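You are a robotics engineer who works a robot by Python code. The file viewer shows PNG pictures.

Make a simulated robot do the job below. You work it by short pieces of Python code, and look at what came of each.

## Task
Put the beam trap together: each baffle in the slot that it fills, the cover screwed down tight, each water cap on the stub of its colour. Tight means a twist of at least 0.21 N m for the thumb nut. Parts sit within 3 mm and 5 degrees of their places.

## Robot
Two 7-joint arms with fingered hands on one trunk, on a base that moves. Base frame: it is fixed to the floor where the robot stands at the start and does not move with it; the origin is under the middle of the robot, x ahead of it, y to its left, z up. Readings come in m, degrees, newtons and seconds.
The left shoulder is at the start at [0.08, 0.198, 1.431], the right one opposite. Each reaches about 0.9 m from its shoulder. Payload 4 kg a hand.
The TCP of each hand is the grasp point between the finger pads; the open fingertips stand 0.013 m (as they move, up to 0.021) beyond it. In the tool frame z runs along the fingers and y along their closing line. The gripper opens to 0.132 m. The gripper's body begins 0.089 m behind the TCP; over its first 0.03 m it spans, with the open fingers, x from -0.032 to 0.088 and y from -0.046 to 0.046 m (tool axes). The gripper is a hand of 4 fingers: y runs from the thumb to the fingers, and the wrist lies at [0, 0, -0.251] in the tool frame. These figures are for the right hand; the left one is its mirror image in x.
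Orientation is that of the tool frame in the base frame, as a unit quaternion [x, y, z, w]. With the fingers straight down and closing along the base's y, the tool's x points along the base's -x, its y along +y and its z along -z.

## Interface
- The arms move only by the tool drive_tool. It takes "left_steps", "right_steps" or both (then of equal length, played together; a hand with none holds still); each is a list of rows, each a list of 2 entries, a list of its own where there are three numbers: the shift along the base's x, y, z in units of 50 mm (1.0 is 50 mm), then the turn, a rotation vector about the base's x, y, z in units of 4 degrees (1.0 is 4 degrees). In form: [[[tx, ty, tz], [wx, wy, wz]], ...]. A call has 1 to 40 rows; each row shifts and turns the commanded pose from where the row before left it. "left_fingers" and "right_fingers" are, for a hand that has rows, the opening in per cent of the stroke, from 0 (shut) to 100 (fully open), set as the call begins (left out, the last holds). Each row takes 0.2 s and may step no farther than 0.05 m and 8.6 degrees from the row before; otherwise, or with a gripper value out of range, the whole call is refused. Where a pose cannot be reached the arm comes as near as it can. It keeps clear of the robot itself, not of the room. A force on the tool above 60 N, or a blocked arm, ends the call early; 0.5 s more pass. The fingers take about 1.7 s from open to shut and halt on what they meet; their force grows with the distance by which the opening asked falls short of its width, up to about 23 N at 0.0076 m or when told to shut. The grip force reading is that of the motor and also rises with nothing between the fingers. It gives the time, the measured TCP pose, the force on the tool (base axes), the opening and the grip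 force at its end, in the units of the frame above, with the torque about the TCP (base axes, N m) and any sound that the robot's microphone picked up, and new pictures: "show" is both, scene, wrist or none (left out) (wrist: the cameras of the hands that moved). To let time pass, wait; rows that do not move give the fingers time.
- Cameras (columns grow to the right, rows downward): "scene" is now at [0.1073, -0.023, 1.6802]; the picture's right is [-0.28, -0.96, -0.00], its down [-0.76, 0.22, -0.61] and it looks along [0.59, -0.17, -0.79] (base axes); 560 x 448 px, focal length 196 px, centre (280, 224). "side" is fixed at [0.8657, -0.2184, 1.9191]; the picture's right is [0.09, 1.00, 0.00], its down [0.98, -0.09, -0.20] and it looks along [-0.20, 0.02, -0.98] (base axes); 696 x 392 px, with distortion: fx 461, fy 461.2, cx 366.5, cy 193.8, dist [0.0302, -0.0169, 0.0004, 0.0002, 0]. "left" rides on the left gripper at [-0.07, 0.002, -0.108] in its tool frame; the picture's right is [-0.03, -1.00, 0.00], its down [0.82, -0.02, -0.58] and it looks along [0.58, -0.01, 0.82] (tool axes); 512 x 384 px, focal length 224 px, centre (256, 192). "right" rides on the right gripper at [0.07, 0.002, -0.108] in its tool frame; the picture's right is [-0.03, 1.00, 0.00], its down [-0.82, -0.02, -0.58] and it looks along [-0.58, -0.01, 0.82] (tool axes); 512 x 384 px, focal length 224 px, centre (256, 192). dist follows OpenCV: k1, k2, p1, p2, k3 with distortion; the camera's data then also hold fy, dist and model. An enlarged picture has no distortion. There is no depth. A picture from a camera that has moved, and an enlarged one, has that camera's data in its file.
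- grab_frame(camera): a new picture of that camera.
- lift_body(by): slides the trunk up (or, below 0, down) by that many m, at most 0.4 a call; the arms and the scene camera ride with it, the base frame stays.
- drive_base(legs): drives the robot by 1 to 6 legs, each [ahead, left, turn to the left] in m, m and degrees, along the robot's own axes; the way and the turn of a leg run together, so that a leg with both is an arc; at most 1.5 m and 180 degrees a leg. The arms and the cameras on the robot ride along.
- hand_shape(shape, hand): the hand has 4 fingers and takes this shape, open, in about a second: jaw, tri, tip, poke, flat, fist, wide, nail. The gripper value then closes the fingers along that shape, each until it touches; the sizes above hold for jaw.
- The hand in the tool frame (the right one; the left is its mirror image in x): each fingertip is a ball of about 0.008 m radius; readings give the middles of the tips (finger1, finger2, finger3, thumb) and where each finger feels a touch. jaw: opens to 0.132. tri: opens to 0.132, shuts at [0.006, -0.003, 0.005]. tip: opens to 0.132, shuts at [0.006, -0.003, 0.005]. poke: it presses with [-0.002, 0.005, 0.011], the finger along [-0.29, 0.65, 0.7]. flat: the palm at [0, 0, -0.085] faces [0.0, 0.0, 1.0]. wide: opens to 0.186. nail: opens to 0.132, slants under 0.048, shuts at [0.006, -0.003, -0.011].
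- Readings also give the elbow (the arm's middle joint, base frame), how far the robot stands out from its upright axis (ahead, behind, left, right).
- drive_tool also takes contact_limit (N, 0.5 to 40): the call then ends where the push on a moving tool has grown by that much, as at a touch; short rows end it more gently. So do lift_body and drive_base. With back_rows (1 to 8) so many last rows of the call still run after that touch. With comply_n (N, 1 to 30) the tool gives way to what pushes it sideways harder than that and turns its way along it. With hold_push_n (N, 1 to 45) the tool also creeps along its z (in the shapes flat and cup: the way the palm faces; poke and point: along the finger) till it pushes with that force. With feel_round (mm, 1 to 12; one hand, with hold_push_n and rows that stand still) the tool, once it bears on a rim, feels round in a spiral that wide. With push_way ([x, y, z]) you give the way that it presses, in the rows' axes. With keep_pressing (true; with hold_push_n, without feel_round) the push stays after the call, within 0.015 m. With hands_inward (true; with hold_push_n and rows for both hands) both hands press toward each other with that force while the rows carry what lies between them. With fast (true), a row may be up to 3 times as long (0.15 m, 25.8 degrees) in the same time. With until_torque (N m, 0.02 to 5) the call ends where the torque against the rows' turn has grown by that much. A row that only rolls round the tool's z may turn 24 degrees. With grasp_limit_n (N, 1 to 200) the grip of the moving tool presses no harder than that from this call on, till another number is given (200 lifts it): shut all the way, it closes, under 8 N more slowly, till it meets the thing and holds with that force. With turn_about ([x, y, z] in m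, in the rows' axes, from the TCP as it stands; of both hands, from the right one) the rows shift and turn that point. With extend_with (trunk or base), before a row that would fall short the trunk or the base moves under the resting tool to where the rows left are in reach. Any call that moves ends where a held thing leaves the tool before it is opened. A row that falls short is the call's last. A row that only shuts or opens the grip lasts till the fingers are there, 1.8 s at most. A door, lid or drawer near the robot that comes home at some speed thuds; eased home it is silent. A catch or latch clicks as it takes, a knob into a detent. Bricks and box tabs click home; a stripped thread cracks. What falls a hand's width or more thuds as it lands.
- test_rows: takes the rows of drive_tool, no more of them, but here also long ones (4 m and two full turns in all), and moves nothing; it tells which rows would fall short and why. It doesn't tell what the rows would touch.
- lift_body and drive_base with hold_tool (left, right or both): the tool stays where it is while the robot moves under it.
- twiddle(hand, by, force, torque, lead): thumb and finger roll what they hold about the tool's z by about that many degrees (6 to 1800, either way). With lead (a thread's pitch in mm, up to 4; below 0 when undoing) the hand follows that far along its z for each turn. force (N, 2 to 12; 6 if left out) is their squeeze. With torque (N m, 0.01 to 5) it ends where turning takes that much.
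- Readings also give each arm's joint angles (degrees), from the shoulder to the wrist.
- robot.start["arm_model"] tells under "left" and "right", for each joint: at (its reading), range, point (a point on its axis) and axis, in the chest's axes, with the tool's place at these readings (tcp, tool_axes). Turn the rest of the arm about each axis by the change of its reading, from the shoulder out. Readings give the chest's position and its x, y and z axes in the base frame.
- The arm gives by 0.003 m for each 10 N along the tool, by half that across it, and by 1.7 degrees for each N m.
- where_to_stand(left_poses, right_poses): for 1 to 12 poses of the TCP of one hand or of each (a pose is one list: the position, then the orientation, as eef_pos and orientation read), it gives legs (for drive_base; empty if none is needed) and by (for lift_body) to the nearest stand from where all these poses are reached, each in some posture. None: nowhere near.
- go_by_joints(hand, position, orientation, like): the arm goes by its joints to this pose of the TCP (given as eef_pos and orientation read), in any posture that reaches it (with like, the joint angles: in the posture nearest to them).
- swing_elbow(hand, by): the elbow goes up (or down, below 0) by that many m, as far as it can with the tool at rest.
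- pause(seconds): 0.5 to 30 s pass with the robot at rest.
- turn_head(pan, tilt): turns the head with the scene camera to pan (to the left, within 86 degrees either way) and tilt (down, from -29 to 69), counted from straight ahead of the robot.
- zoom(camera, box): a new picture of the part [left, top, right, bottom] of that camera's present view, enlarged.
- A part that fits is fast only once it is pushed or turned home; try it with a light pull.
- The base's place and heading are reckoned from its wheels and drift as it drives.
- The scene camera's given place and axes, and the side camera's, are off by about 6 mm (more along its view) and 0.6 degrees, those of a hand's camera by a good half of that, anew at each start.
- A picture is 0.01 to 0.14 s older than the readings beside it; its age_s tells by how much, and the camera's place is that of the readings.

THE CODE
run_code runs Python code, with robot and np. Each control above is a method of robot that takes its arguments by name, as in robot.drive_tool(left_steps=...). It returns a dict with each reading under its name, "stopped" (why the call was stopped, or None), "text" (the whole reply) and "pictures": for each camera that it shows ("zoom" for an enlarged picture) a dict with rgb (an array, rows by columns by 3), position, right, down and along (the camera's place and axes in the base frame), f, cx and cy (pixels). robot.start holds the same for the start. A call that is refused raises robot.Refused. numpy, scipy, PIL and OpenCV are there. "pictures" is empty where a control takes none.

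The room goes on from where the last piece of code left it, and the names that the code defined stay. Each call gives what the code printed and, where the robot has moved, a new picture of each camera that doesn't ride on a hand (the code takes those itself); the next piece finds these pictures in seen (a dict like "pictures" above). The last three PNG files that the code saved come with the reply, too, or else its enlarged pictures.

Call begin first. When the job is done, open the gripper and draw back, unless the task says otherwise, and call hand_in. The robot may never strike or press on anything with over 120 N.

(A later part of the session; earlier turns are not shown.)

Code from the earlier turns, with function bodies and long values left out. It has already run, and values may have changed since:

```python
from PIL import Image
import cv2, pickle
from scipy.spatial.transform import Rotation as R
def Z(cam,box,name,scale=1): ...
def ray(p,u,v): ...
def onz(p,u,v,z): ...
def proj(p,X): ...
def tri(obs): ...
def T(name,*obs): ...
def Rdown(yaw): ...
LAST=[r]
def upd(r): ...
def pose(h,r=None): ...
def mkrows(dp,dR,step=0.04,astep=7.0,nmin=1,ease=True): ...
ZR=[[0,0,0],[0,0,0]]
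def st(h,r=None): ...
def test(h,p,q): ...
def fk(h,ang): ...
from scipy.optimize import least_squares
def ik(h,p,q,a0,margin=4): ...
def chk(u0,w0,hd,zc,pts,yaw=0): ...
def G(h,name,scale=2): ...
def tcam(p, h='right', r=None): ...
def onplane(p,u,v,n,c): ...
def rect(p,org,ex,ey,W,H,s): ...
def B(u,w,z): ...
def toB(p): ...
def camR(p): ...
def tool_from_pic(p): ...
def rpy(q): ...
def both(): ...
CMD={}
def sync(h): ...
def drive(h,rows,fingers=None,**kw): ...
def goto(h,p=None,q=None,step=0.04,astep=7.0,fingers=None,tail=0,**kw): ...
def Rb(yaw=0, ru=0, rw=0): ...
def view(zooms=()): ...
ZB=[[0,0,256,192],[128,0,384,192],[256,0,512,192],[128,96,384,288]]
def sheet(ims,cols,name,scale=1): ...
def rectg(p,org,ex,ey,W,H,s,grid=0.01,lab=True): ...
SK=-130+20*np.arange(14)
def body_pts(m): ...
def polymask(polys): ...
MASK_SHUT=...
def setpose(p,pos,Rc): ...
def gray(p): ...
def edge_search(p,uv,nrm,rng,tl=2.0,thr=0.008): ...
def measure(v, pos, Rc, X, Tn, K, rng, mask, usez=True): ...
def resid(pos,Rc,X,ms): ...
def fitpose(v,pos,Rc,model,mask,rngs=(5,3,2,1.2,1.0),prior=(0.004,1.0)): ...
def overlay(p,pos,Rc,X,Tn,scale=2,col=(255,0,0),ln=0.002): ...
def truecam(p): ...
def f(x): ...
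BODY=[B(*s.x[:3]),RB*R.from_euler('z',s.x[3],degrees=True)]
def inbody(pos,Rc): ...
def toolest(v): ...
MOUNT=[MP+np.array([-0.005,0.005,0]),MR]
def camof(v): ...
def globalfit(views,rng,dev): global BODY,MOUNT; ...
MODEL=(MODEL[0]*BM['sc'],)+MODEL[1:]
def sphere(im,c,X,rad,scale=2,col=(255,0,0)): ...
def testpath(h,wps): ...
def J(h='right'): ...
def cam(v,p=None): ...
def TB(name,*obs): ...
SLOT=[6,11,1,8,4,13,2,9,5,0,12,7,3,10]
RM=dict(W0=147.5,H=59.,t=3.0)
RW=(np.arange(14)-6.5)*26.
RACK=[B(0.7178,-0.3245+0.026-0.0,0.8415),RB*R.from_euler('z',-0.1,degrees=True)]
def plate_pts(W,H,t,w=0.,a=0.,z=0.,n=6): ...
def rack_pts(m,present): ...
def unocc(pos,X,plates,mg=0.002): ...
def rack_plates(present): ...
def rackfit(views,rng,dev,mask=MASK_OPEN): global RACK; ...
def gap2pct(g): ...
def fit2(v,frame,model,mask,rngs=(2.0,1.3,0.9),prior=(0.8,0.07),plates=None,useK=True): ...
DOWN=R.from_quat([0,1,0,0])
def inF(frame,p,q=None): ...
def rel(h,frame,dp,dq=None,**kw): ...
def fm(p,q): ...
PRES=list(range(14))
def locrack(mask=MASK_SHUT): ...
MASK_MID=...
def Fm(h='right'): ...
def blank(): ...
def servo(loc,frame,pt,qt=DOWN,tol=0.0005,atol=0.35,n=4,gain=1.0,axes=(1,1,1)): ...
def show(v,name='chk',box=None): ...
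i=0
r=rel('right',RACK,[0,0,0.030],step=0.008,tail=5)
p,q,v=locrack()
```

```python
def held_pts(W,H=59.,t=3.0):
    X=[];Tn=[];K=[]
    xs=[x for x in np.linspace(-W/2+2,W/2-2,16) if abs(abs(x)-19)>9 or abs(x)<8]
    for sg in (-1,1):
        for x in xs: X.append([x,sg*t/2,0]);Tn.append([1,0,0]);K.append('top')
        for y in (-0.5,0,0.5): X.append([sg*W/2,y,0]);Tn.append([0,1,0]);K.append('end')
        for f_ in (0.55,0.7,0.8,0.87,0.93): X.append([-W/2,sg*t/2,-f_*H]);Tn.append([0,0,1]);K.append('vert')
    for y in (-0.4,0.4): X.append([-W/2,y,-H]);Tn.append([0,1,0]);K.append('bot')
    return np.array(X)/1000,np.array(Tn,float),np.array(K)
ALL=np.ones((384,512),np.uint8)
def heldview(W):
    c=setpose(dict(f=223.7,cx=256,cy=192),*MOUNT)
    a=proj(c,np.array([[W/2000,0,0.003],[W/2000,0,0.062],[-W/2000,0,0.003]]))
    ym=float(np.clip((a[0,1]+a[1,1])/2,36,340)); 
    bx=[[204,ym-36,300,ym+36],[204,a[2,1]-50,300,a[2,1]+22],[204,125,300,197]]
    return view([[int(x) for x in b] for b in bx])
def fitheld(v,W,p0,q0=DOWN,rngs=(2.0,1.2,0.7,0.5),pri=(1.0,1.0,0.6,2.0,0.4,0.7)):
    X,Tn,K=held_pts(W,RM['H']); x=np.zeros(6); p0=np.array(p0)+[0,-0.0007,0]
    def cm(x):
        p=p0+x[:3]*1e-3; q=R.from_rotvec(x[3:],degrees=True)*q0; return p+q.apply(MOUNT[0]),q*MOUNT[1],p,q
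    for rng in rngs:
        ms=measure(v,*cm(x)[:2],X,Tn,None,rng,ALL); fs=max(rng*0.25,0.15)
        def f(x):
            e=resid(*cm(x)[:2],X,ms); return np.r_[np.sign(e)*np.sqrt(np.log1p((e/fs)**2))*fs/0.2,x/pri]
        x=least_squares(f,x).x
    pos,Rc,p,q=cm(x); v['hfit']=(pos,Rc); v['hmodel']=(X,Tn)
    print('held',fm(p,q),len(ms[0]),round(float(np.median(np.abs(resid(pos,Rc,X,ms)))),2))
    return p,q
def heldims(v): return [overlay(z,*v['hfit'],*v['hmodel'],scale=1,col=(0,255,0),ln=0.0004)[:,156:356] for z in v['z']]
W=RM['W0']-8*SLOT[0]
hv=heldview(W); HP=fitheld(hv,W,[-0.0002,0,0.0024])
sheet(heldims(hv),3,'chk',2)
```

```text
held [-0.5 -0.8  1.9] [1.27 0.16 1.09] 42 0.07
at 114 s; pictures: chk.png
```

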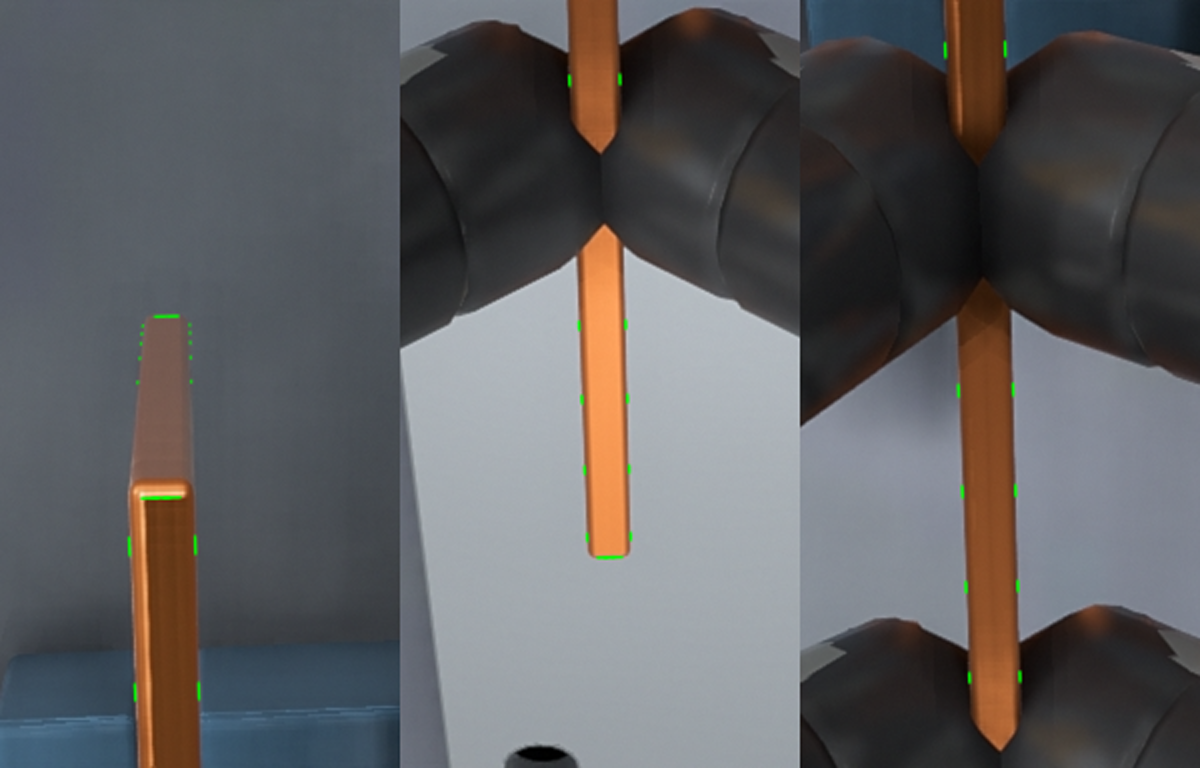

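```python
def path(h,wps,step=0.035,tail=0,**kw):
    p0,q0=CMD[h]; pts=[p0]+[np.array(w[0]) for w in wps]; qs=[q0]+[w[1] for w in wps]
    L=np.r_[0,np.cumsum([max(np.linalg.norm(pts[i+1]-pts[i]),np.degrees((qs[i+1]*qs[i].inv()).magnitude())*step/6,1e-5) for i in range(len(wps))])]
    n=max(int(np.ceil(L[-1]/step)),2); w=np.array([0.15,0.35,0.6,0.85]+[1.0]*(n-2)+[0.85,0.6,0.35,0.15]); s=np.r_[0,np.cumsum(w)/w.sum()*L[-1]]; s[-1]=L[-1]
    from scipy.spatial.transform import Slerp
    PP=np.stack([np.interp(s,L,np.array(pts)[:,k]) for k in range(3)],1); QQ=Slerp(L,R.concatenate(qs))(s)
    rows=[[((PP[i+1]-PP[i])/0.05).tolist(),((QQ[i+1]*QQ[i].inv()).as_rotvec(degrees=True)/4).tolist()] for i in range(len(s)-1)]+[ZR]*tail
    while len(rows)>40:
        r=drive(h,rows[:34],**kw); rows=rows[34:]
        if r['stopped']: return r
    return drive(h,rows,**kw)
FILLED=[]
MASK_HELD=MASK_SHUT.copy()
def body_plates(): return [(SK[k]/1000,(RM['W0']-8*k)/2000,0,-0.06) for k in FILLED]
def locbody(W=None):
    m=MASK_SHUT.copy()
    if W:
        c=setpose(dict(f=223.7,cx=256,cy=192),*MOUNT); a=proj(c,np.array([[W/2000,0,0.003],[W/2000,0,0.062]]))
        m[max(0,int(a[:,1].min())-5):,240:257]=0
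    v=view(ZB); p,q=fit2(v,BODY,MODEL,m,plates=body_plates(),prior=(1.0,0.07)); return p,q,v
def locheld():
    p,q,v=locbody(W); qb=q*HP[1].inv(); pb=p-qb.apply(HP[0]+[0,0,RM['H']/1000])  # middle of the baffle's lower edge
    print('bottom',fm(pb-[0,SK[kk]/1000,0],qb*DOWN),v['q'],'F',Fm()); return pb,qb*DOWN,v
def servo(loc,frame,pt,qt=DOWN,tol=0.0005,atol=0.35,n=5,gain=0.6,axes=(1,1,1),first=None,ztol=0.0015):
    for i in range(n):
        p,q,v=first if (first and i==0) else loc(); e=(np.array(pt)-p)*axes; er=(qt*q.inv()).as_rotvec(degrees=True)
        if np.abs(e[:2]).max()<tol and abs(e[2])<ztol and np.abs(er).max()<atol: break
        if i==n-1: break
        er=np.where(np.abs(er)>atol*0.8,np.sign(er)*np.maximum(np.abs(er)-0.25,0.05),0)
        e=np.sign(e)*np.maximum(np.abs(e)*gain,np.abs(e)-0.001)
        rel('right',frame,e,R.from_rotvec(er,degrees=True) if np.any(er) else None,tail=3)
    return p,q,v
def slotpose(k,zb): return inF(BODY,np.array([0,SK[k]/1000,zb+RM['H']/1000])+HP[0],HP[1])
kk=SLOT[0]; ZT=0.952
pb=toB(CMD['right'][0]); qs=slotpose(kk,0)[1]; ps=toB(slotpose(kk,0)[0])
r=path('right',[(B(pb[0],pb[1],0.93),CMD['right'][1]),(B(0.76,-0.32,ZT),qs),(B(0.84,-0.12,ZT),qs),(B(0.84,0.06,ZT),qs),(B(ps[0],ps[1],ZT),qs)]); J(); st('right')
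goto('right',*slotpose(kk,0.010),step=0.015,tail=3)
hv=heldview(W); HP=fitheld(hv,W,HP[0]+[0,0.0007,0],HP[1])
p,q,v=servo(locheld,BODY,[0,SK[kk]/1000,0.005])
show(v); Z('right',[190,40,310,130],'z1',2);
```

```text
[0.778  0.2487 0.952 ] [-12.1, -12.4, 79.3, 38.7, 50.2, -132.7, 0.6] 1.3526
right t 121.1 p [0.8115 0.0928 0.952 ] rpy [  1.35   0.36 -10.9 ] F [0.6, -0.2, -1.9] M [0.01, 0.05, 0.0] gap 0.0002 gf 23.4 stop None
held [-0.1 -0.6  1.2] [1.27 0.44 1.06] 42 0.04
bottom [-3.3 -2.1  9.3] [0.01 0.06 0.06] (121, 0.12, array([-0.1, -1.4,  0.1])) F [ 0.22  0.11 -1.8 ]
bottom [-0.7 -0.7  6.6] [0.06 0.05 0.07] (124, 0.15, array([ 0.4, -1.3,  0.6])) F [ 0.08  0.46 -1.31]
bottom [ 0.1 -0.6  5.5] [0.06 0.12 0.07] (124, 0.14, array([ 0.2, -0.1,  0.2])) F [ 0.    0.12 -1.38]
bottom [0.5 0.9 4.6] [0.04 0.09 0.08] (120, 0.13, array([-0.1, -0.3,  0.3])) F [ 0.18  0.17 -1.62]
bottom [-0.4  0.5  4.7] [0.03 0.13 0.06] (122, 0.13, array([ 0.3, -0.1, -0.2])) F [-0.06  0.06 -1.46]
at 126 s; pictures: scene, side, chk.png, z1.png
```

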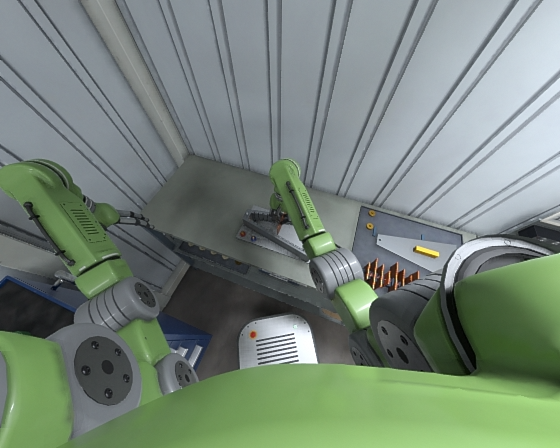

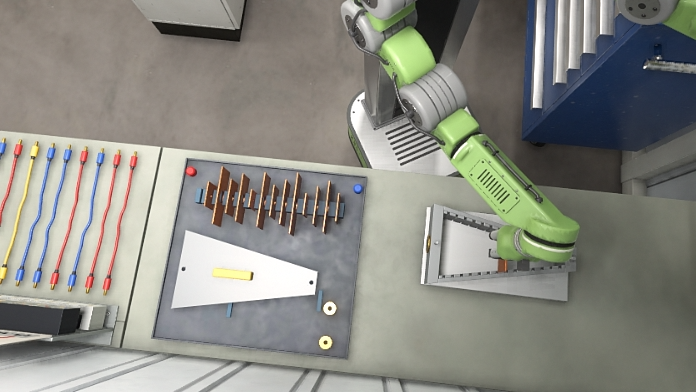

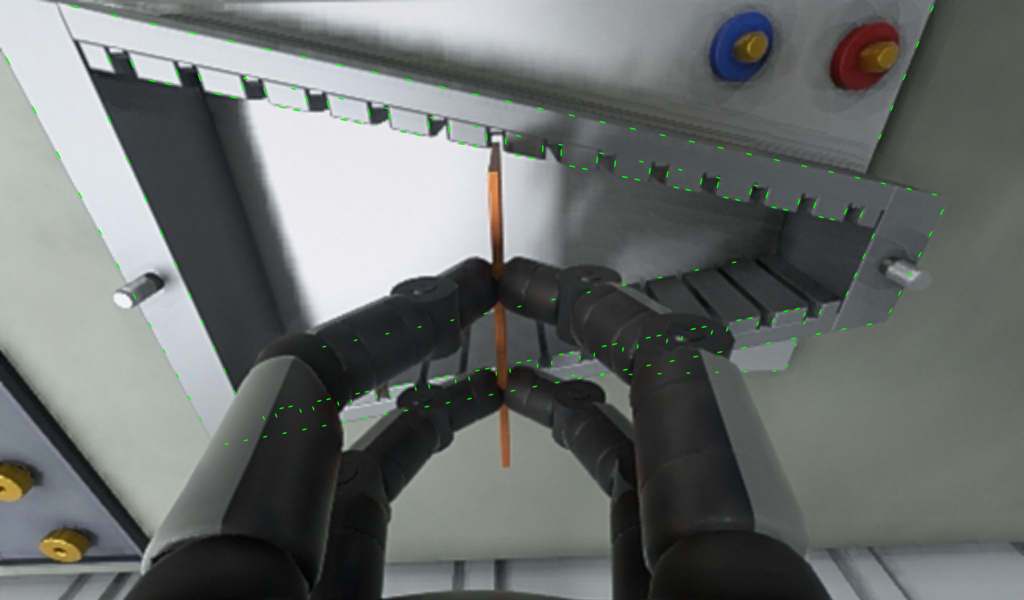

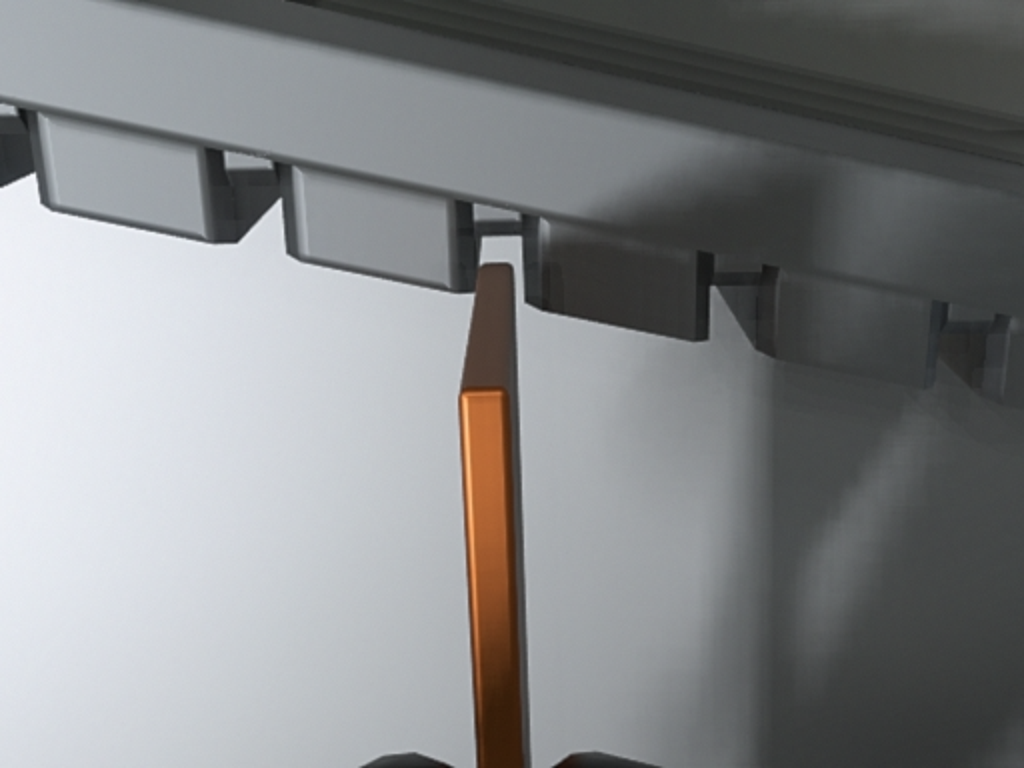

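```python
for dz,stp in ((-0.004,0.002),(-0.006,0.002),(-0.015,0.004),(-0.015,0.004)):
    r=rel('right',BODY,[0,0,dz],step=stp,tail=3,contact_limit=5); p,q,v=locheld()
    if r['stopped']: break
show(v); Z('right',[190,40,310,130],'z1',2);
```

```text
bottom [-0.6 -0.   0.4] [0.07 0.12 0.05] (125, 0.13, array([-0.2, -0.6,  0.2])) F [-0.03  0.04 -1.02]
bottom [-0.2  0.1 -4.5] [0.02 0.18 0.04] (125, 0.15, array([ 0.2, -0.5, -0.4])) F [-0.86  0.68 -1.39]
bottom [ -0.2  -0.2 -19.6] [0.06 0.09 0.02] (122, 0.12, array([-0.6, -0.4, -0.3])) F [-0.69  0.19 -1.35]
bottom [ -0.   -0.1 -34.5] [ 0.04  0.17 -0.01] (120, 0.12, array([-0.1, -1.2, -0.6])) F [-0.28  0.41 -1.1 ]
at 133 s; pictures: scene, side, chk.png, z1.png
```

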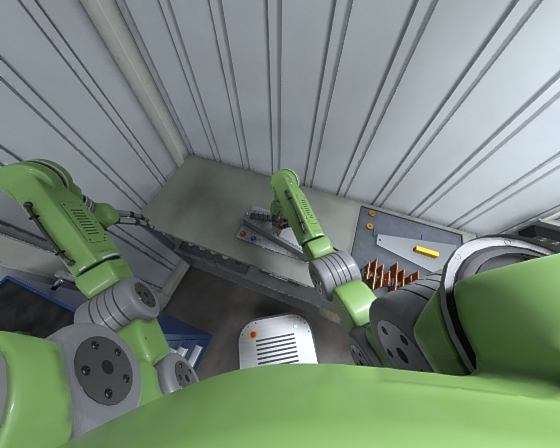

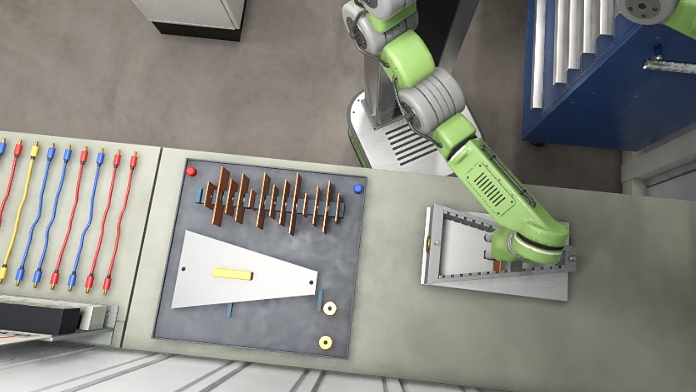

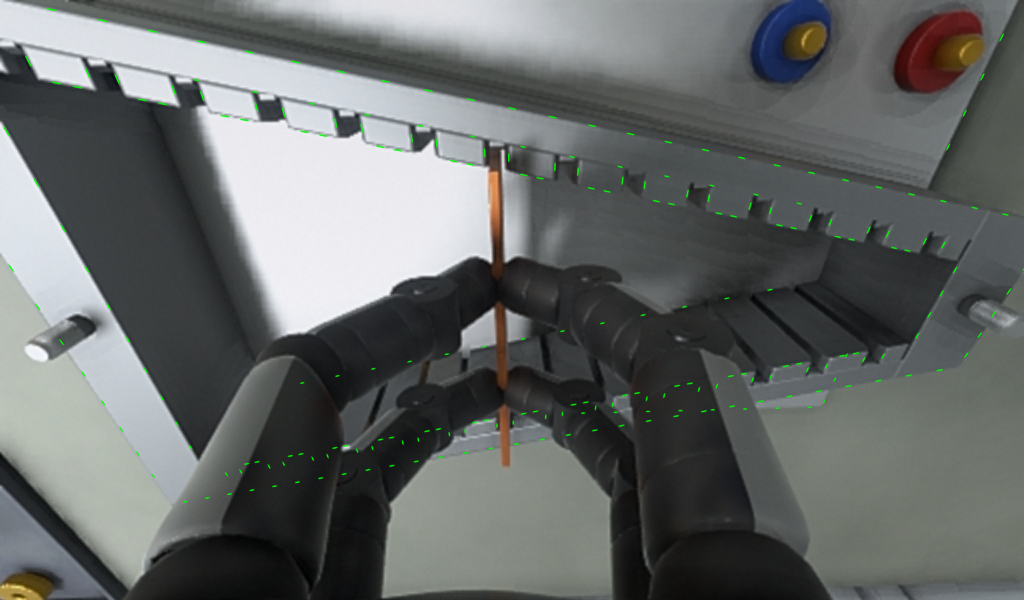

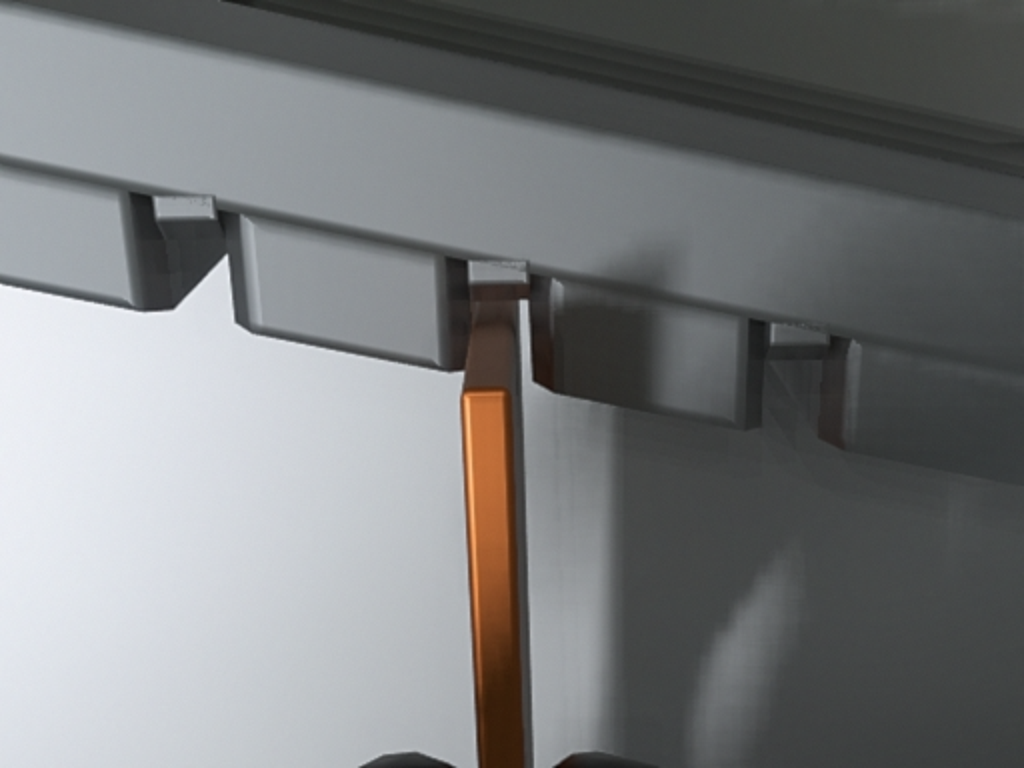

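```python
r=rel('right',BODY,[0,0,-0.020],step=0.004,tail=3,contact_limit=4); p,q,v=locheld()
r=rel('right',BODY,[0,0,-0.0065],step=0.001,tail=3,contact_limit=3); p,q,v=locheld(); print(r['text'][:200])
r=drive('right',[ZR]*3,fingers=gap2pct(7.5)); st('right')
rel('right',BODY,[0,0,0.05],step=0.012,tail=3); FILLED.append(kk)
p,q,v=locbody(); show(v); Z('right',[190,40,310,130],'z1',2);
```

```text
bottom [  0.    0.3 -54.8] [0.01 0.19 0.02] (106, 0.14, array([-0.3, -1. ,  0.4])) F [-0.78  0.42 -1.57]
STOPPED: stopped in row 8 (right hand): the force on the tool changed by as much as was asked; the commanded pose now lies on the row's line, as far along as the tool got
bottom [  0.2   0.2 -58.1] [0.02 0.16 0.03] (97, 0.11, array([ 0.2,  0.3, -0.7])) F [-0.3  0.8 -2.4]
t: 137.3
left_eef_pos: [0.5939, 0.5515, 1.0403]
left_orientation: [-0.451, 0.892, -0.002, -0.002]
left_wrist_force: [0.7, -0.7, 0.3]
left_moment: [0.03, 0.03, 0.0]
left_finger_gap: 0.1319
left_gripper
right t 138.8 p [0.8164 0.093  0.8547] rpy [  1.35   0.36 -10.9 ] F [0.2, 0.0, 0.6] M [0.0, 0.0, 0.0] gap 0.0082 gf 0.0 stop None
at 141 s; pictures: scene, side, chk.png, z1.png
```

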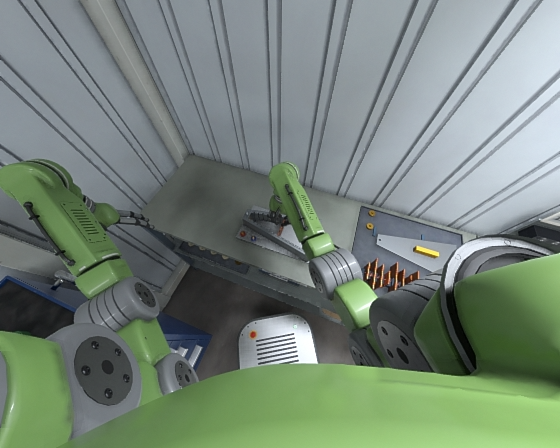

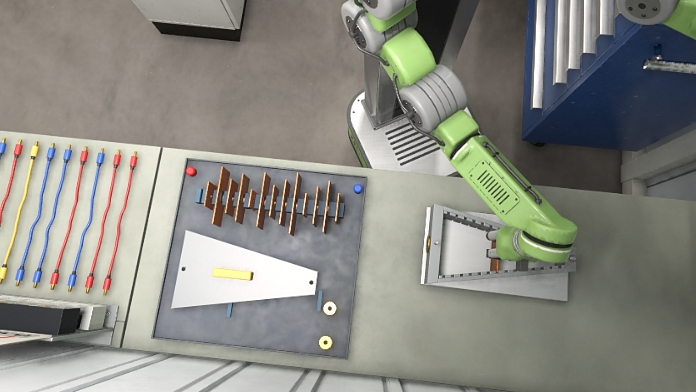

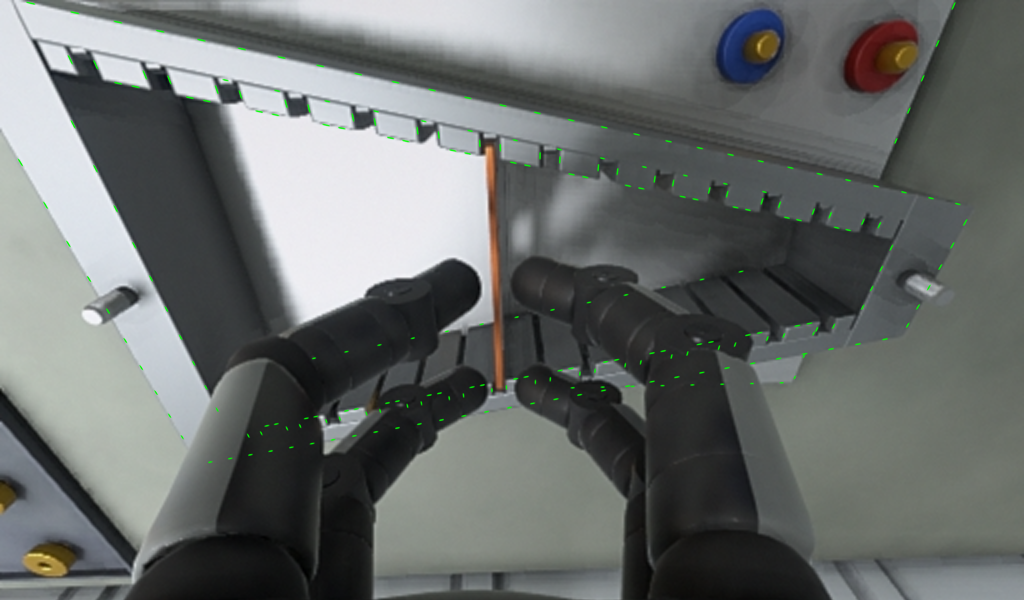

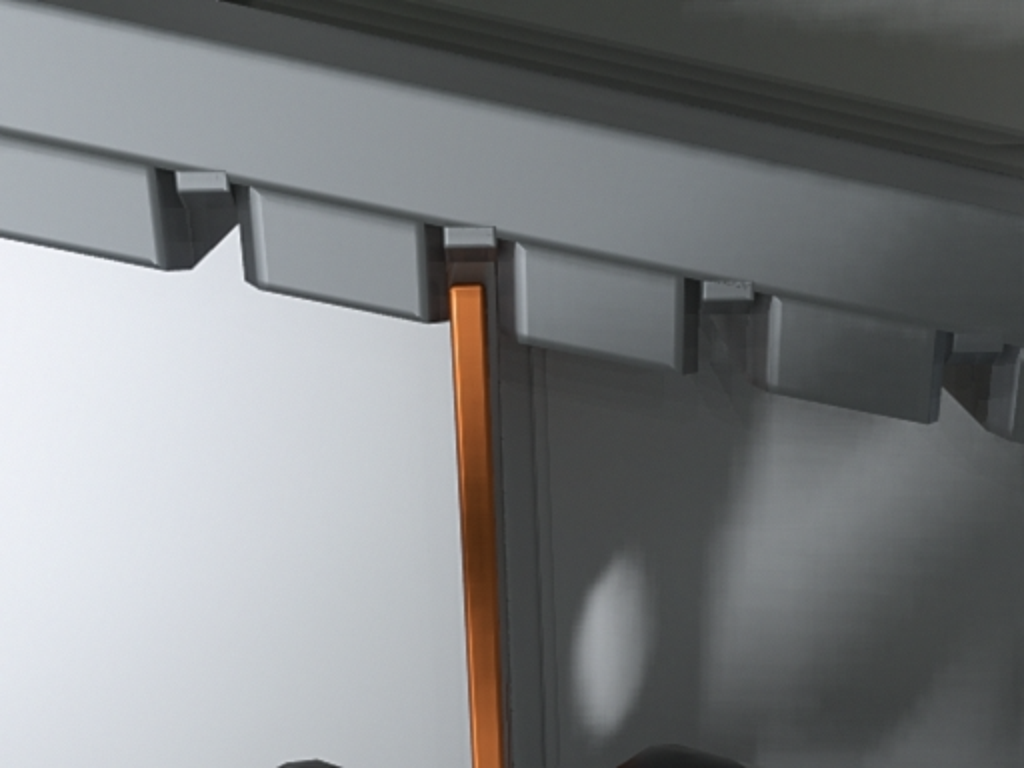

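```python
class Halt(Exception): pass
def need(c,msg):
    if not c: raise Halt(msg)
MASK_PICK=MASK_SHUT.copy(); MASK_PICK[100:290,243:255]=1
QUIET=[True]
def locrack(mask=None):
    v=view(ZB); p,q=fit2(v,RACK,rack_pts(RM,PRES),MASK_PICK if mask is None else mask,plates=rack_plates(PRES),useK=False,prior=(0.6,0.07),rngs=(1.6,1.1,0.8))
    if not QUIET[0]: print('rack',fm(p,q),v['q'])
    return p,q,v
def locheld():
    p,q,v=locbody(W); qb=q*HP[1].inv(); pb=p-qb.apply(HP[0]+[0,0,RM['H']/1000]); v['tool']=p
    if not QUIET[0]: print('bottom',fm(pb-[0,SK[kk]/1000,0],qb*DOWN),v['q'],'F',Fm())
    return pb,qb*DOWN,v
_hp=held_pts
def held_pts2(W,H=59.,t=3.0):
    X,Tn,K=_hp(W,H,t); s=~((K=='end')&(X[:,0]<0)); return X[s],Tn[s],K[s]
held_pts=held_pts2
ZT=0.952
def tosrack(i):
    pb=toB(CMD['right'][0]); pt,qt=inF(RACK,[0,RW[i]/1000,0.035]); t=toB(pt); wps=[]
    if pb[1]>0.0:
        wps+=[(B(pb[0],pb[1],max(pb[2],0.915)),qt)]
        if pb[1]>0.2: wps+=[(B(0.80,0.18,0.92),qt)]
        wps+=[(B(0.84,0.06,0.92),qt),(B(0.84,-0.10,0.91),qt)]
    if t[1]>-0.26: wps+=[(B(0.78,t[1],0.885),qt)]
    else: wps+=[(B(0.77,-0.24,0.895),qt)]
    r=path('right',wps+[(pt,qt)],fingers=gap2pct(7.5)); need(not r['stopped'],'path to rack')
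def pick(i,zg=0.0033):
    global W,kk,HP,GP
    kk=SLOT[i]; W=RM['W0']-8*kk; w=RW[i]/1000
    r=goto('right',*inF(RACK,[0,w,0.022]),step=0.008,tail=3); need(not r['stopped'],'approach')
    p,q,v=servo(locrack,RACK,[0,w,0.020],tol=0.0007,ztol=0.003); print('above',fm(p-[0,w,0],q),v['q'])
    need(abs(p[1]-w)<0.0013 and abs(p[0])<0.002,'not lined up')
    r=rel('right',RACK,[-0.5*p[0],0.5*(w-p[1]),0.007-p[2]],step=0.003,tail=3,contact_limit=6); p,q,v=locrack()
    need(not r['stopped'] and abs(p[1]-w)<0.002,'descent '+fm(p-[0,w,0],q))
    r=rel('right',RACK,[-0.5*p[0],0.5*(w-p[1]),zg-p[2]],step=0.0015,tail=4); p,q,v=locrack()
    if p[2]>zg+0.0008 and Fm()[2]<2.5:
        r=rel('right',RACK,[0,0,0.8*(zg-p[2])],step=0.0015,tail=4); p,q,v=locrack()
    print('down',fm(p-[0,w,0],q),Fm()); need(p[2]<0.0050 and Fm()[2]<6,'depth')
    drive('right',[ZR],fingers=0); r=drive('right',[ZR]*3); GP,q,v=locrack(MASK_SHUT); GP=GP-[0,w,0]; GQ=q
    rel('right',RACK,[0,0,0.006],step=0.003); r=rel('right',RACK,[0,0,0.028],step=0.007,tail=5)
    print('lifted F',Fm(),'gap',r['right_finger_gap'],'touch',[t is not None for t in r.get('right_touch') or []],'grasp',np.round(GP*1000,1))
    PRES.remove(i); need(not r['stopped'] and Fm()[2]<-0.25,'weight')
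    hv=heldview(W); HP=fitheld(hv,W,[GP[0],0,GP[2]],R.from_rotvec([0.8,(GQ*DOWN.inv()).as_rotvec(degrees=True)[1],0.7],degrees=True)*DOWN)
    return hv
def carry():
    global HP
    pb=toB(CMD['right'][0]); qs=slotpose(kk,0)[1]; ps=toB(slotpose(kk,0)[0]); q0=CMD['right'][1]
    if pb[1]>-0.26: wps=[(B(0.76,pb[1],0.895),q0),(B(0.80,pb[1],0.93),q0)]
    else: wps=[(B(pb[0]+0.01,pb[1],0.925),q0),(B(0.79,-0.24,0.94),qs)]
    wps+=[(B(0.84,-0.10,ZT),qs),(B(0.84,0.06,ZT),qs)]
    if ps[1]>0.22: wps+=[(B(0.80,0.18,ZT),qs)]
    r=path('right',wps+[(B(ps[0],ps[1],ZT-0.004),qs)]); need(not r['stopped'],'carry')
    r=goto('right',*slotpose(kk,0.010),step=0.012,tail=3); need(not r['stopped'],'carry2')
    hv=heldview(W); H2=fitheld(hv,W,HP[0]+[0,0.0007,0],HP[1],pri=(0.6,1.0,0.3,1.0,0.2,0.7))
    need(np.linalg.norm(H2[0]-HP[0])<0.0015,'slipped'); HP=H2
    return hv
def insert():
    s=SK[kk]/1000
    p,q,v=servo(locheld,BODY,[0,s,0.005],tol=0.0006,n=6,ztol=0.002); print('over',fm(p-[0,s,0],q),v['q'])
    need(abs(p[0])<0.0013 and abs(p[1]-s)<0.0012 and v['q'][0]>50,'not lined up')
    r=rel('right',BODY,[-0.4*p[0],0.4*(s-p[1]),-0.006-p[2]],step=0.002,tail=3,contact_limit=5); p,q,v=locheld(); print('entered',fm(p-[0,s,0],q),Fm())
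    need(not r['stopped'] and p[2]<-0.003,'entry')
    nb=(kk-1 in FILLED) or (kk+1 in FILLED)
    zt=0.0175 if (kk>=11 or kk==0) else (0.0135 if nb else HP[0][2]+0.001)
    if kk==10: zt=max(zt,0.010)
    r=rel('right',BODY,[-0.4*p[0],0.4*(s-p[1]),zt+0.004-v['tool'][2]],step=0.004,tail=3,contact_limit=6); p,q,v=locheld(); print('deep',fm(p-[0,s,0],q),Fm())
    need(not r['stopped'],'slide')
    r=rel('right',BODY,[0,0,zt-v['tool'][2]],step=0.0013,tail=3,contact_limit=5); print('end',Fm(),r['stopped'])
    r=drive('right',[ZR]*4,fingers=gap2pct(6.5)); print('released',Fm(),r.get('right_touch'),r.get('sound'),[k for k in r if 'sound' in k or 'hear' in k])
    p,q,v=locbody(); rel('right',BODY,[0,0,0.055-p[2]],step=0.012,tail=3); FILLED.append(kk)
    p,q,v=locbody(); return v
def crop(v,name=None):
    im=cv2.resize(v['p']['rgb'][:280],None,fx=1.5,fy=1.5,interpolation=cv2.INTER_CUBIC); return im
try:
    tosrack(1); hv=pick(1); sheet(heldims(hv),3,'held',1.3); hv=carry(); v=insert(); Image.fromarray(crop(v)).save('chk.png')
except Halt as e: print('HALT',e); G('right','chk')
```

```text
above [ 0.3 -1.1 20. ] [-0.17  0.18  0.08] (89, 0.17, array([0. , 0.1, 0.5]))
down [0.2 0.4 3.6] [-0.12  0.11  0.12] [-0.16 -0.4   0.34]
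lifted F [-0.11  0.21 -0.81] gap 0.0001 touch [True, True, True, True] grasp [0.2 0.1 3.5]
held [-0.4 -0.3  2.9] [ 0.61 -0.05  0.35] 27 0.05
held [-0.7 -0.2  2.9] [ 0.2  -0.    0.19] 27 0.06
over [ 0.  -0.1  5. ] [ 0.29 -0.17 -0.07] (98, 0.09, array([-0.2, -0.6, -1. ]))
entered [-0.1  0.1 -5.9] [ 0.14 -0.2  -0.06] [ 0.25  0.11 -0.98]
deep [ -0.1  -0.5 -39.3] [ 0.21 -0.15 -0.09] [ 0.56  0.38 -0.77]
end [0.05 2.84 0.08] None
released [ 0.21  1.21 -0.16] None None []
at 184 s; pictures: scene, side, held.png, chk.png
```

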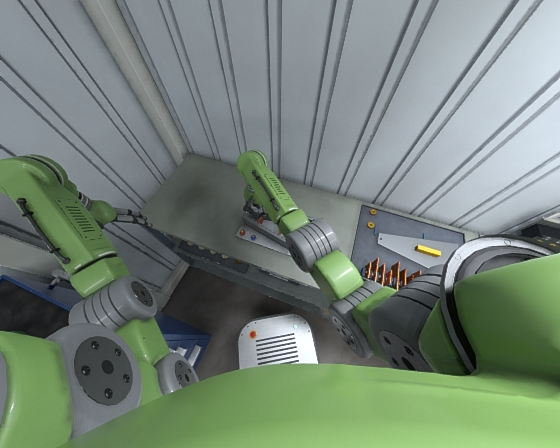

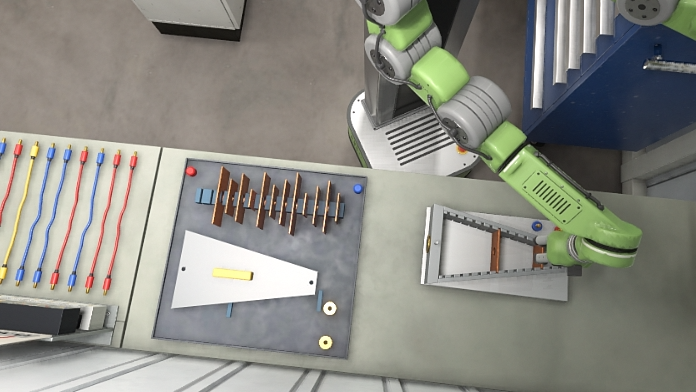

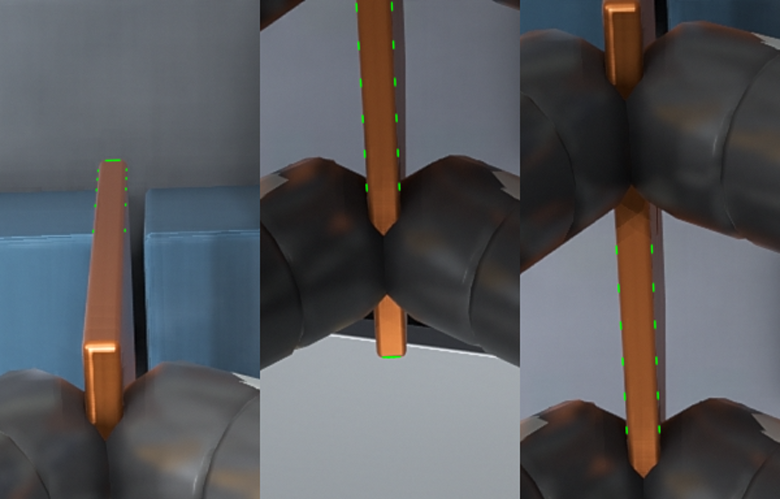

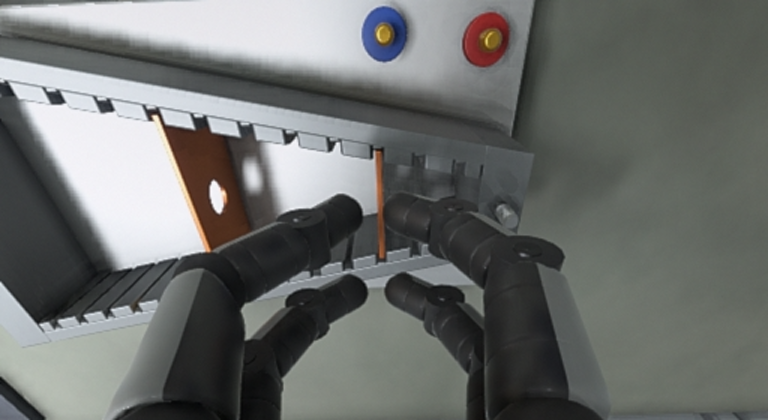

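```python
def cycle(ii):
    ims=[]
    try:
        for i in ii:
            print('--- place',i,'slot',SLOT[i])
            tosrack(i); hv=pick(i); hv=carry(); v=insert(); ims.append(crop(v))
    except Halt as e:
        print('HALT',e); G('right','halt')
    if ims: sheet(ims,2,'chk')
cycle([2,3,4])
```

```text
--- place 2 slot 1
above [ 0.2 -0.  19.3] [-0.02 -0.06  0.18] (110, 0.18, array([ 0.5,  0.3, -0.8]))
down [-0.3 -0.2  3.7] [ 0.01 -0.06  0.09] [-0.1  -0.41  0.42]
lifted F [ 0.12  0.12 -1.84] gap 0.0 touch [True, True, True, True] grasp [-0.1 -0.7  4.3]
held [-0.1 -0.9  4.2] [1.01 0.19 0.5 ] 31 0.13
held [-0.1 -0.7  4.2] [0.99 0.21 0.33] 31 0.14
over [-0.5  0.1  5.5] [-0.17 -0.18  0.28] (108, 0.13, array([-0.9, -0. , -0.2]))
entered [-0.9  0.1 -4.5] [-0.15 -0.2   0.22] [ 0.22 -0.01 -1.64]
deep [  0.4   0.4 -53.8] [-0.11 -0.2   0.22] [ 0.44  0.08 -2.14]
end [ 0.2   0.81 -1.5 ] None
released [ 0.1   0.45 -0.49] None None []
--- place 3 slot 8
above [ 0.4 -0.3 20.3] [ 0.06 -0.13  0.14] (84, 0.27, array([-0.2,  0.1,  0.7]))
down [ 0.9 -0.8  3. ] [ 0.07 -0.13  0.08] [ 0.14 -0.62  1.71]
lifted F [-0.37  0.2  -1.19] gap 0.0012 touch [True, True, True, True] grasp [ 0.8 -1.1  1.7]
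held [ 0.6 -0.3  0.5] [-0.06 -0.2  -0.12] 35 0.05
held [ 0.3 -0.3  0.6] [-0.04 -0.17 -0.13] 34 0.06
over [-0.3  0.1  6.6] [-0.22 -0.12  0.1 ] (110, 0.08, array([0.5, 0.3, 0.2]))
entered [-0.8  0.3 -6.5] [-0.19 -0.13  0.11] [-0.04 -0.01 -1.45]
deep [ -0.2  -0.2 -53.4] [-0.22 -0.14  0.12] [ 0.68  0.02 -1.33]
end [ 0.21  0.49 -1.17] None
released [ 0.03  0.28 -0.44] [None, None, None, [0.0176, -0.0017, 0.0033]] None []
--- place 4 slot 4
above [-0.2  0.2 20. ] [ 0.03 -0.15  0.01] (101, 0.15, array([-0.5,  0.3,  0.1]))
down [-0.1 -1.   3.8] [-0.03 -0.11 -0.01] [ 0.13 -0.14  0.26]
lifted F [-0.09  0.06 -1.51] gap 0.0 touch [True, True, True, True] grasp [ 0.  -1.2  3.6]
held [ 0.2 -0.8  2.3] [ 0.37 -0.11  0.  ] 32 0.05
held [-0.1 -0.6  2.2] [ 0.32 -0.07  0.16] 31 0.07
over [0.1 0.5 5.5] [ 0.07 -0.09 -0.16] (128, 0.14, array([-0.3,  0.1, -0.1]))
entered [-0.7  0.7 -6.2] [ 0.02 -0.14 -0.14] [ 0.81 -0.23 -1.6 ]
deep [  0.4   0.6 -53.6] [ 0.01 -0.11 -0.1 ] [-0.04 -2.11 -1.41]
end [ 0.05 -0.24 -2.04] None
released [ 0.   -0.07 -0.64] None None []
at 307 s; pictures: scene, side, chk.png
```

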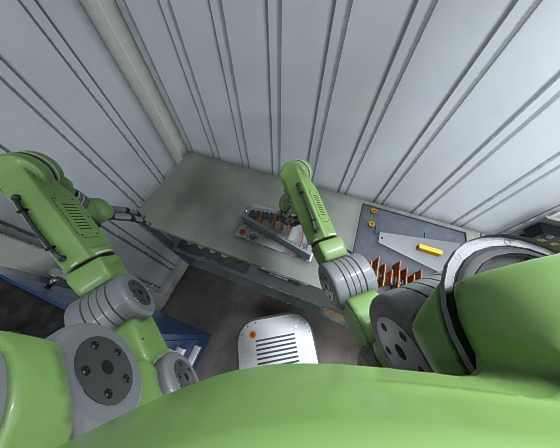

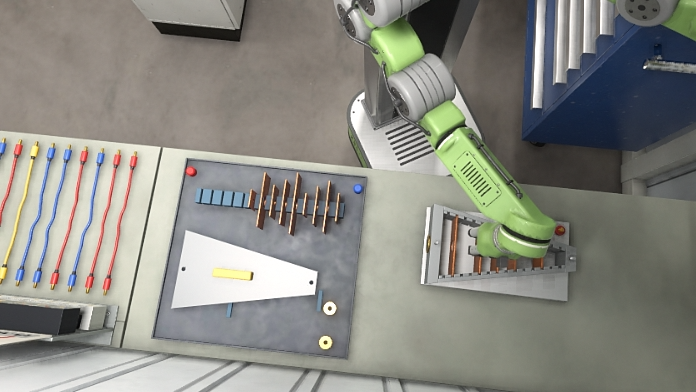

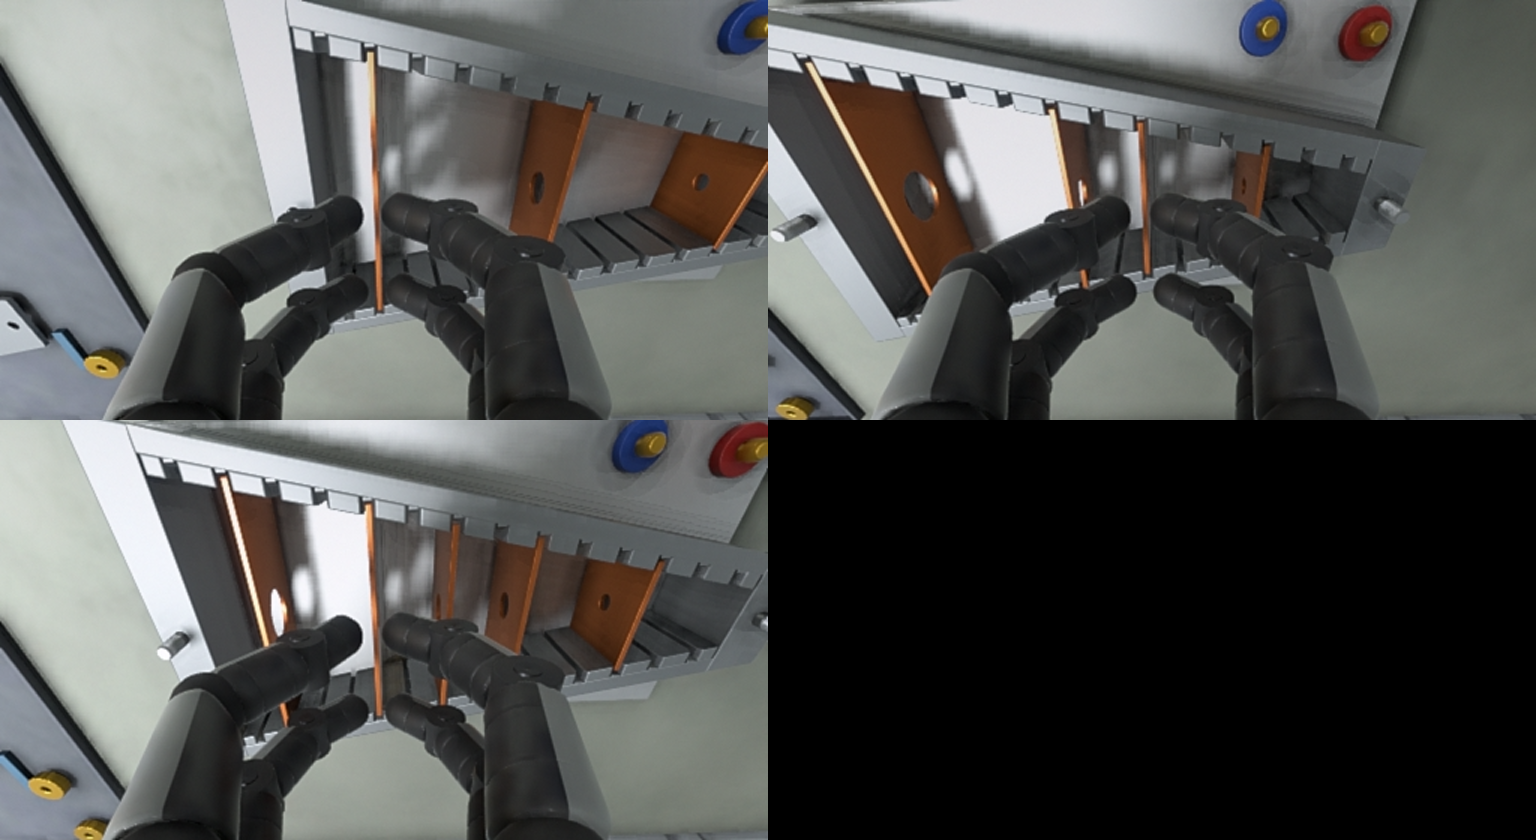

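```python
def held_pts2(W,H=59.,t=3.0):
    X,Tn,K=_hp(W,H,t); s=~((K=='end')&((X[:,0]<0)|(W<56))); return X[s],Tn[s],K[s]
held_pts=held_pts2
J(); print(LAST[0]['left_joint angles'])
cycle([5,6,7]); J()
```

```text
[0.7812 0.2116 0.9088] [-8.7, -21.2, 88.7, 32.1, 42.8, -122.9, -8.1] 1.3316
[29.5, -12.0, 95.3, 34.1, 107.4, 162.3, -157.1]
--- place 5 slot 13
above [-0.   0.5 20.1] [-0.09 -0.11  0.03] (116, 0.2, array([ 0.5,  0.3, -0.8]))
down [0.  0.3 3.5] [ 0.06 -0.07  0.08] [ 0.03 -0.66  1.22]
lifted F [ 0.06 -0.24 -0.87] gap 0.0015 touch [True, True, True, True] grasp [-0.2  0.3  2.7]
held [-0.1  0.1  2.8] [ 0.08 -0.15 -0.43] 28 0.05
held [-0.8  0.2  2.8] [-0.16 -0.07 -0.45] 28 0.05
over [0.2 0.3 3.9] [ 0.06 -0.21  0.03] (93, 0.15, array([ 0.1,  0.3, -0.3]))
entered [-0.1  0.4 -4.4] [ 0.12 -0.19  0.05] [-0.03  0.24 -0.91]
deep [  0.6   0.5 -41.6] [ 0.13 -0.22 -0.01] [-0.04  0.23 -0.54]
end [-0.08  0.31 -1.  ] None
released [-0.11  0.05 -0.34] None None []
--- place 6 slot 2
above [ 0.4  0.6 19.7] [0.04 0.2  0.27] (96, 0.17, array([0.3, 0.2, 0. ]))
down [-0.2  0.1  3.9] [-0.03  0.19  0.3 ] [-0.25 -0.4   1.27]
lifted F [-0.1  -0.07 -1.76] gap 0.0018 touch [True, True, True, True] grasp [-0.3  0.3  3.2]
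held [0.2 0.3 1.8] [0.61 0.27 1.06] 28 0.07
OFF by 0.006161907739515561 t: 380.3
left_eef_pos: [0.5944, 0.5535, 1.0394]
left_orientation: [-0.45, 0.893, -0.003, -0.003]
left_wrist_force: [-0.2, -0.3, 0.3]
left_moment: [0.0, -0.01, 0.0]
left_finger_gap: 0.1319
left_gripper_force: 0.1
left_shape: jaw
left_fingertips: [[-0.0183, 0.0735, 0.005], [0.0179, 0.0736, 0.0055], [0
held [-0.2  0.4  1.7] [0.1  0.27 0.43] 36 0.03
over [-0.4 -0.4  4.7] [-0.14 -0.14  0.09] (110, 0.14, array([-0.6, -0.7, -1.1]))
entered [ 0.4 -0.6 -5.5] [-0.12 -0.09  0.06] [ 0.38  0.8  -1.92]
deep [ -0.7   0.4 -44.1] [-0.08 -0.11  0.07] [ 0.51 -0.32 -1.81]
end [-0.14  0.05 -2.07] None
released [ 0.07  0.22 -0.51] None None []
OFF by 0.006229534214321907 t: 395.4
left_eef_pos: [0.5943, 0.5535, 1.0394]
left_orientation: [-0.45, 0.893, -0.003, -0.003]
left_wrist_force: [0.2, 0.0, 0.0]
left_mean force: [0.39, 0.17, -0.03]
left_moment: [0.0, 0.04, 0.0]
left_finger_gap: 0.1319
left_gripper_force: 0.0
left_shape: jaw
left_fingertips: [[-0.0183, 0.0735, 0.
--- place 7 slot 9
above [-0.1  0.1 19.1] [0.07 0.18 0.03] (106, 0.16, array([ 0.7, -0.1, -0.2]))
down [0.1 1.  2.8] [0.08 0.05 0.05] [-0.09 -1.42  2.75]
lifted F [ 0.16 -0.12 -1.1 ] gap 0.0 touch [True, True, True, True] grasp [-0.5  1.2  2. ]
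held [-0.5 -0.9  1. ] [ 2.38 -0.18  0.92] 31 0.1
held [-0.6 -0.7  1. ] [ 1.75 -0.18  0.87] 31 0.06
over [-0.1  0.2  5.5] [-0.08 -0.17  0.15] (107, 0.1, array([ 0.6, -0.2, -0.2]))
entered [-0.2 -0.3 -5.6] [-0.08 -0.17  0.13] [ 0.25 -0.09 -1.35]
deep [ -0.3   0.4 -42.3] [-0.08 -0.18  0.16] [ 0.3  -0.2  -1.28]
end [-0.06 -2.07 -0.66] None
released [-0.02 -0.82 -0.35] None None []
[0.7826 0.3105 0.9089] [-17.4, 0.0, 76.1, 20.9, 40.2, -117.3, -3.7] 1.3323
at 436 s; pictures: scene, side, chk.png
```

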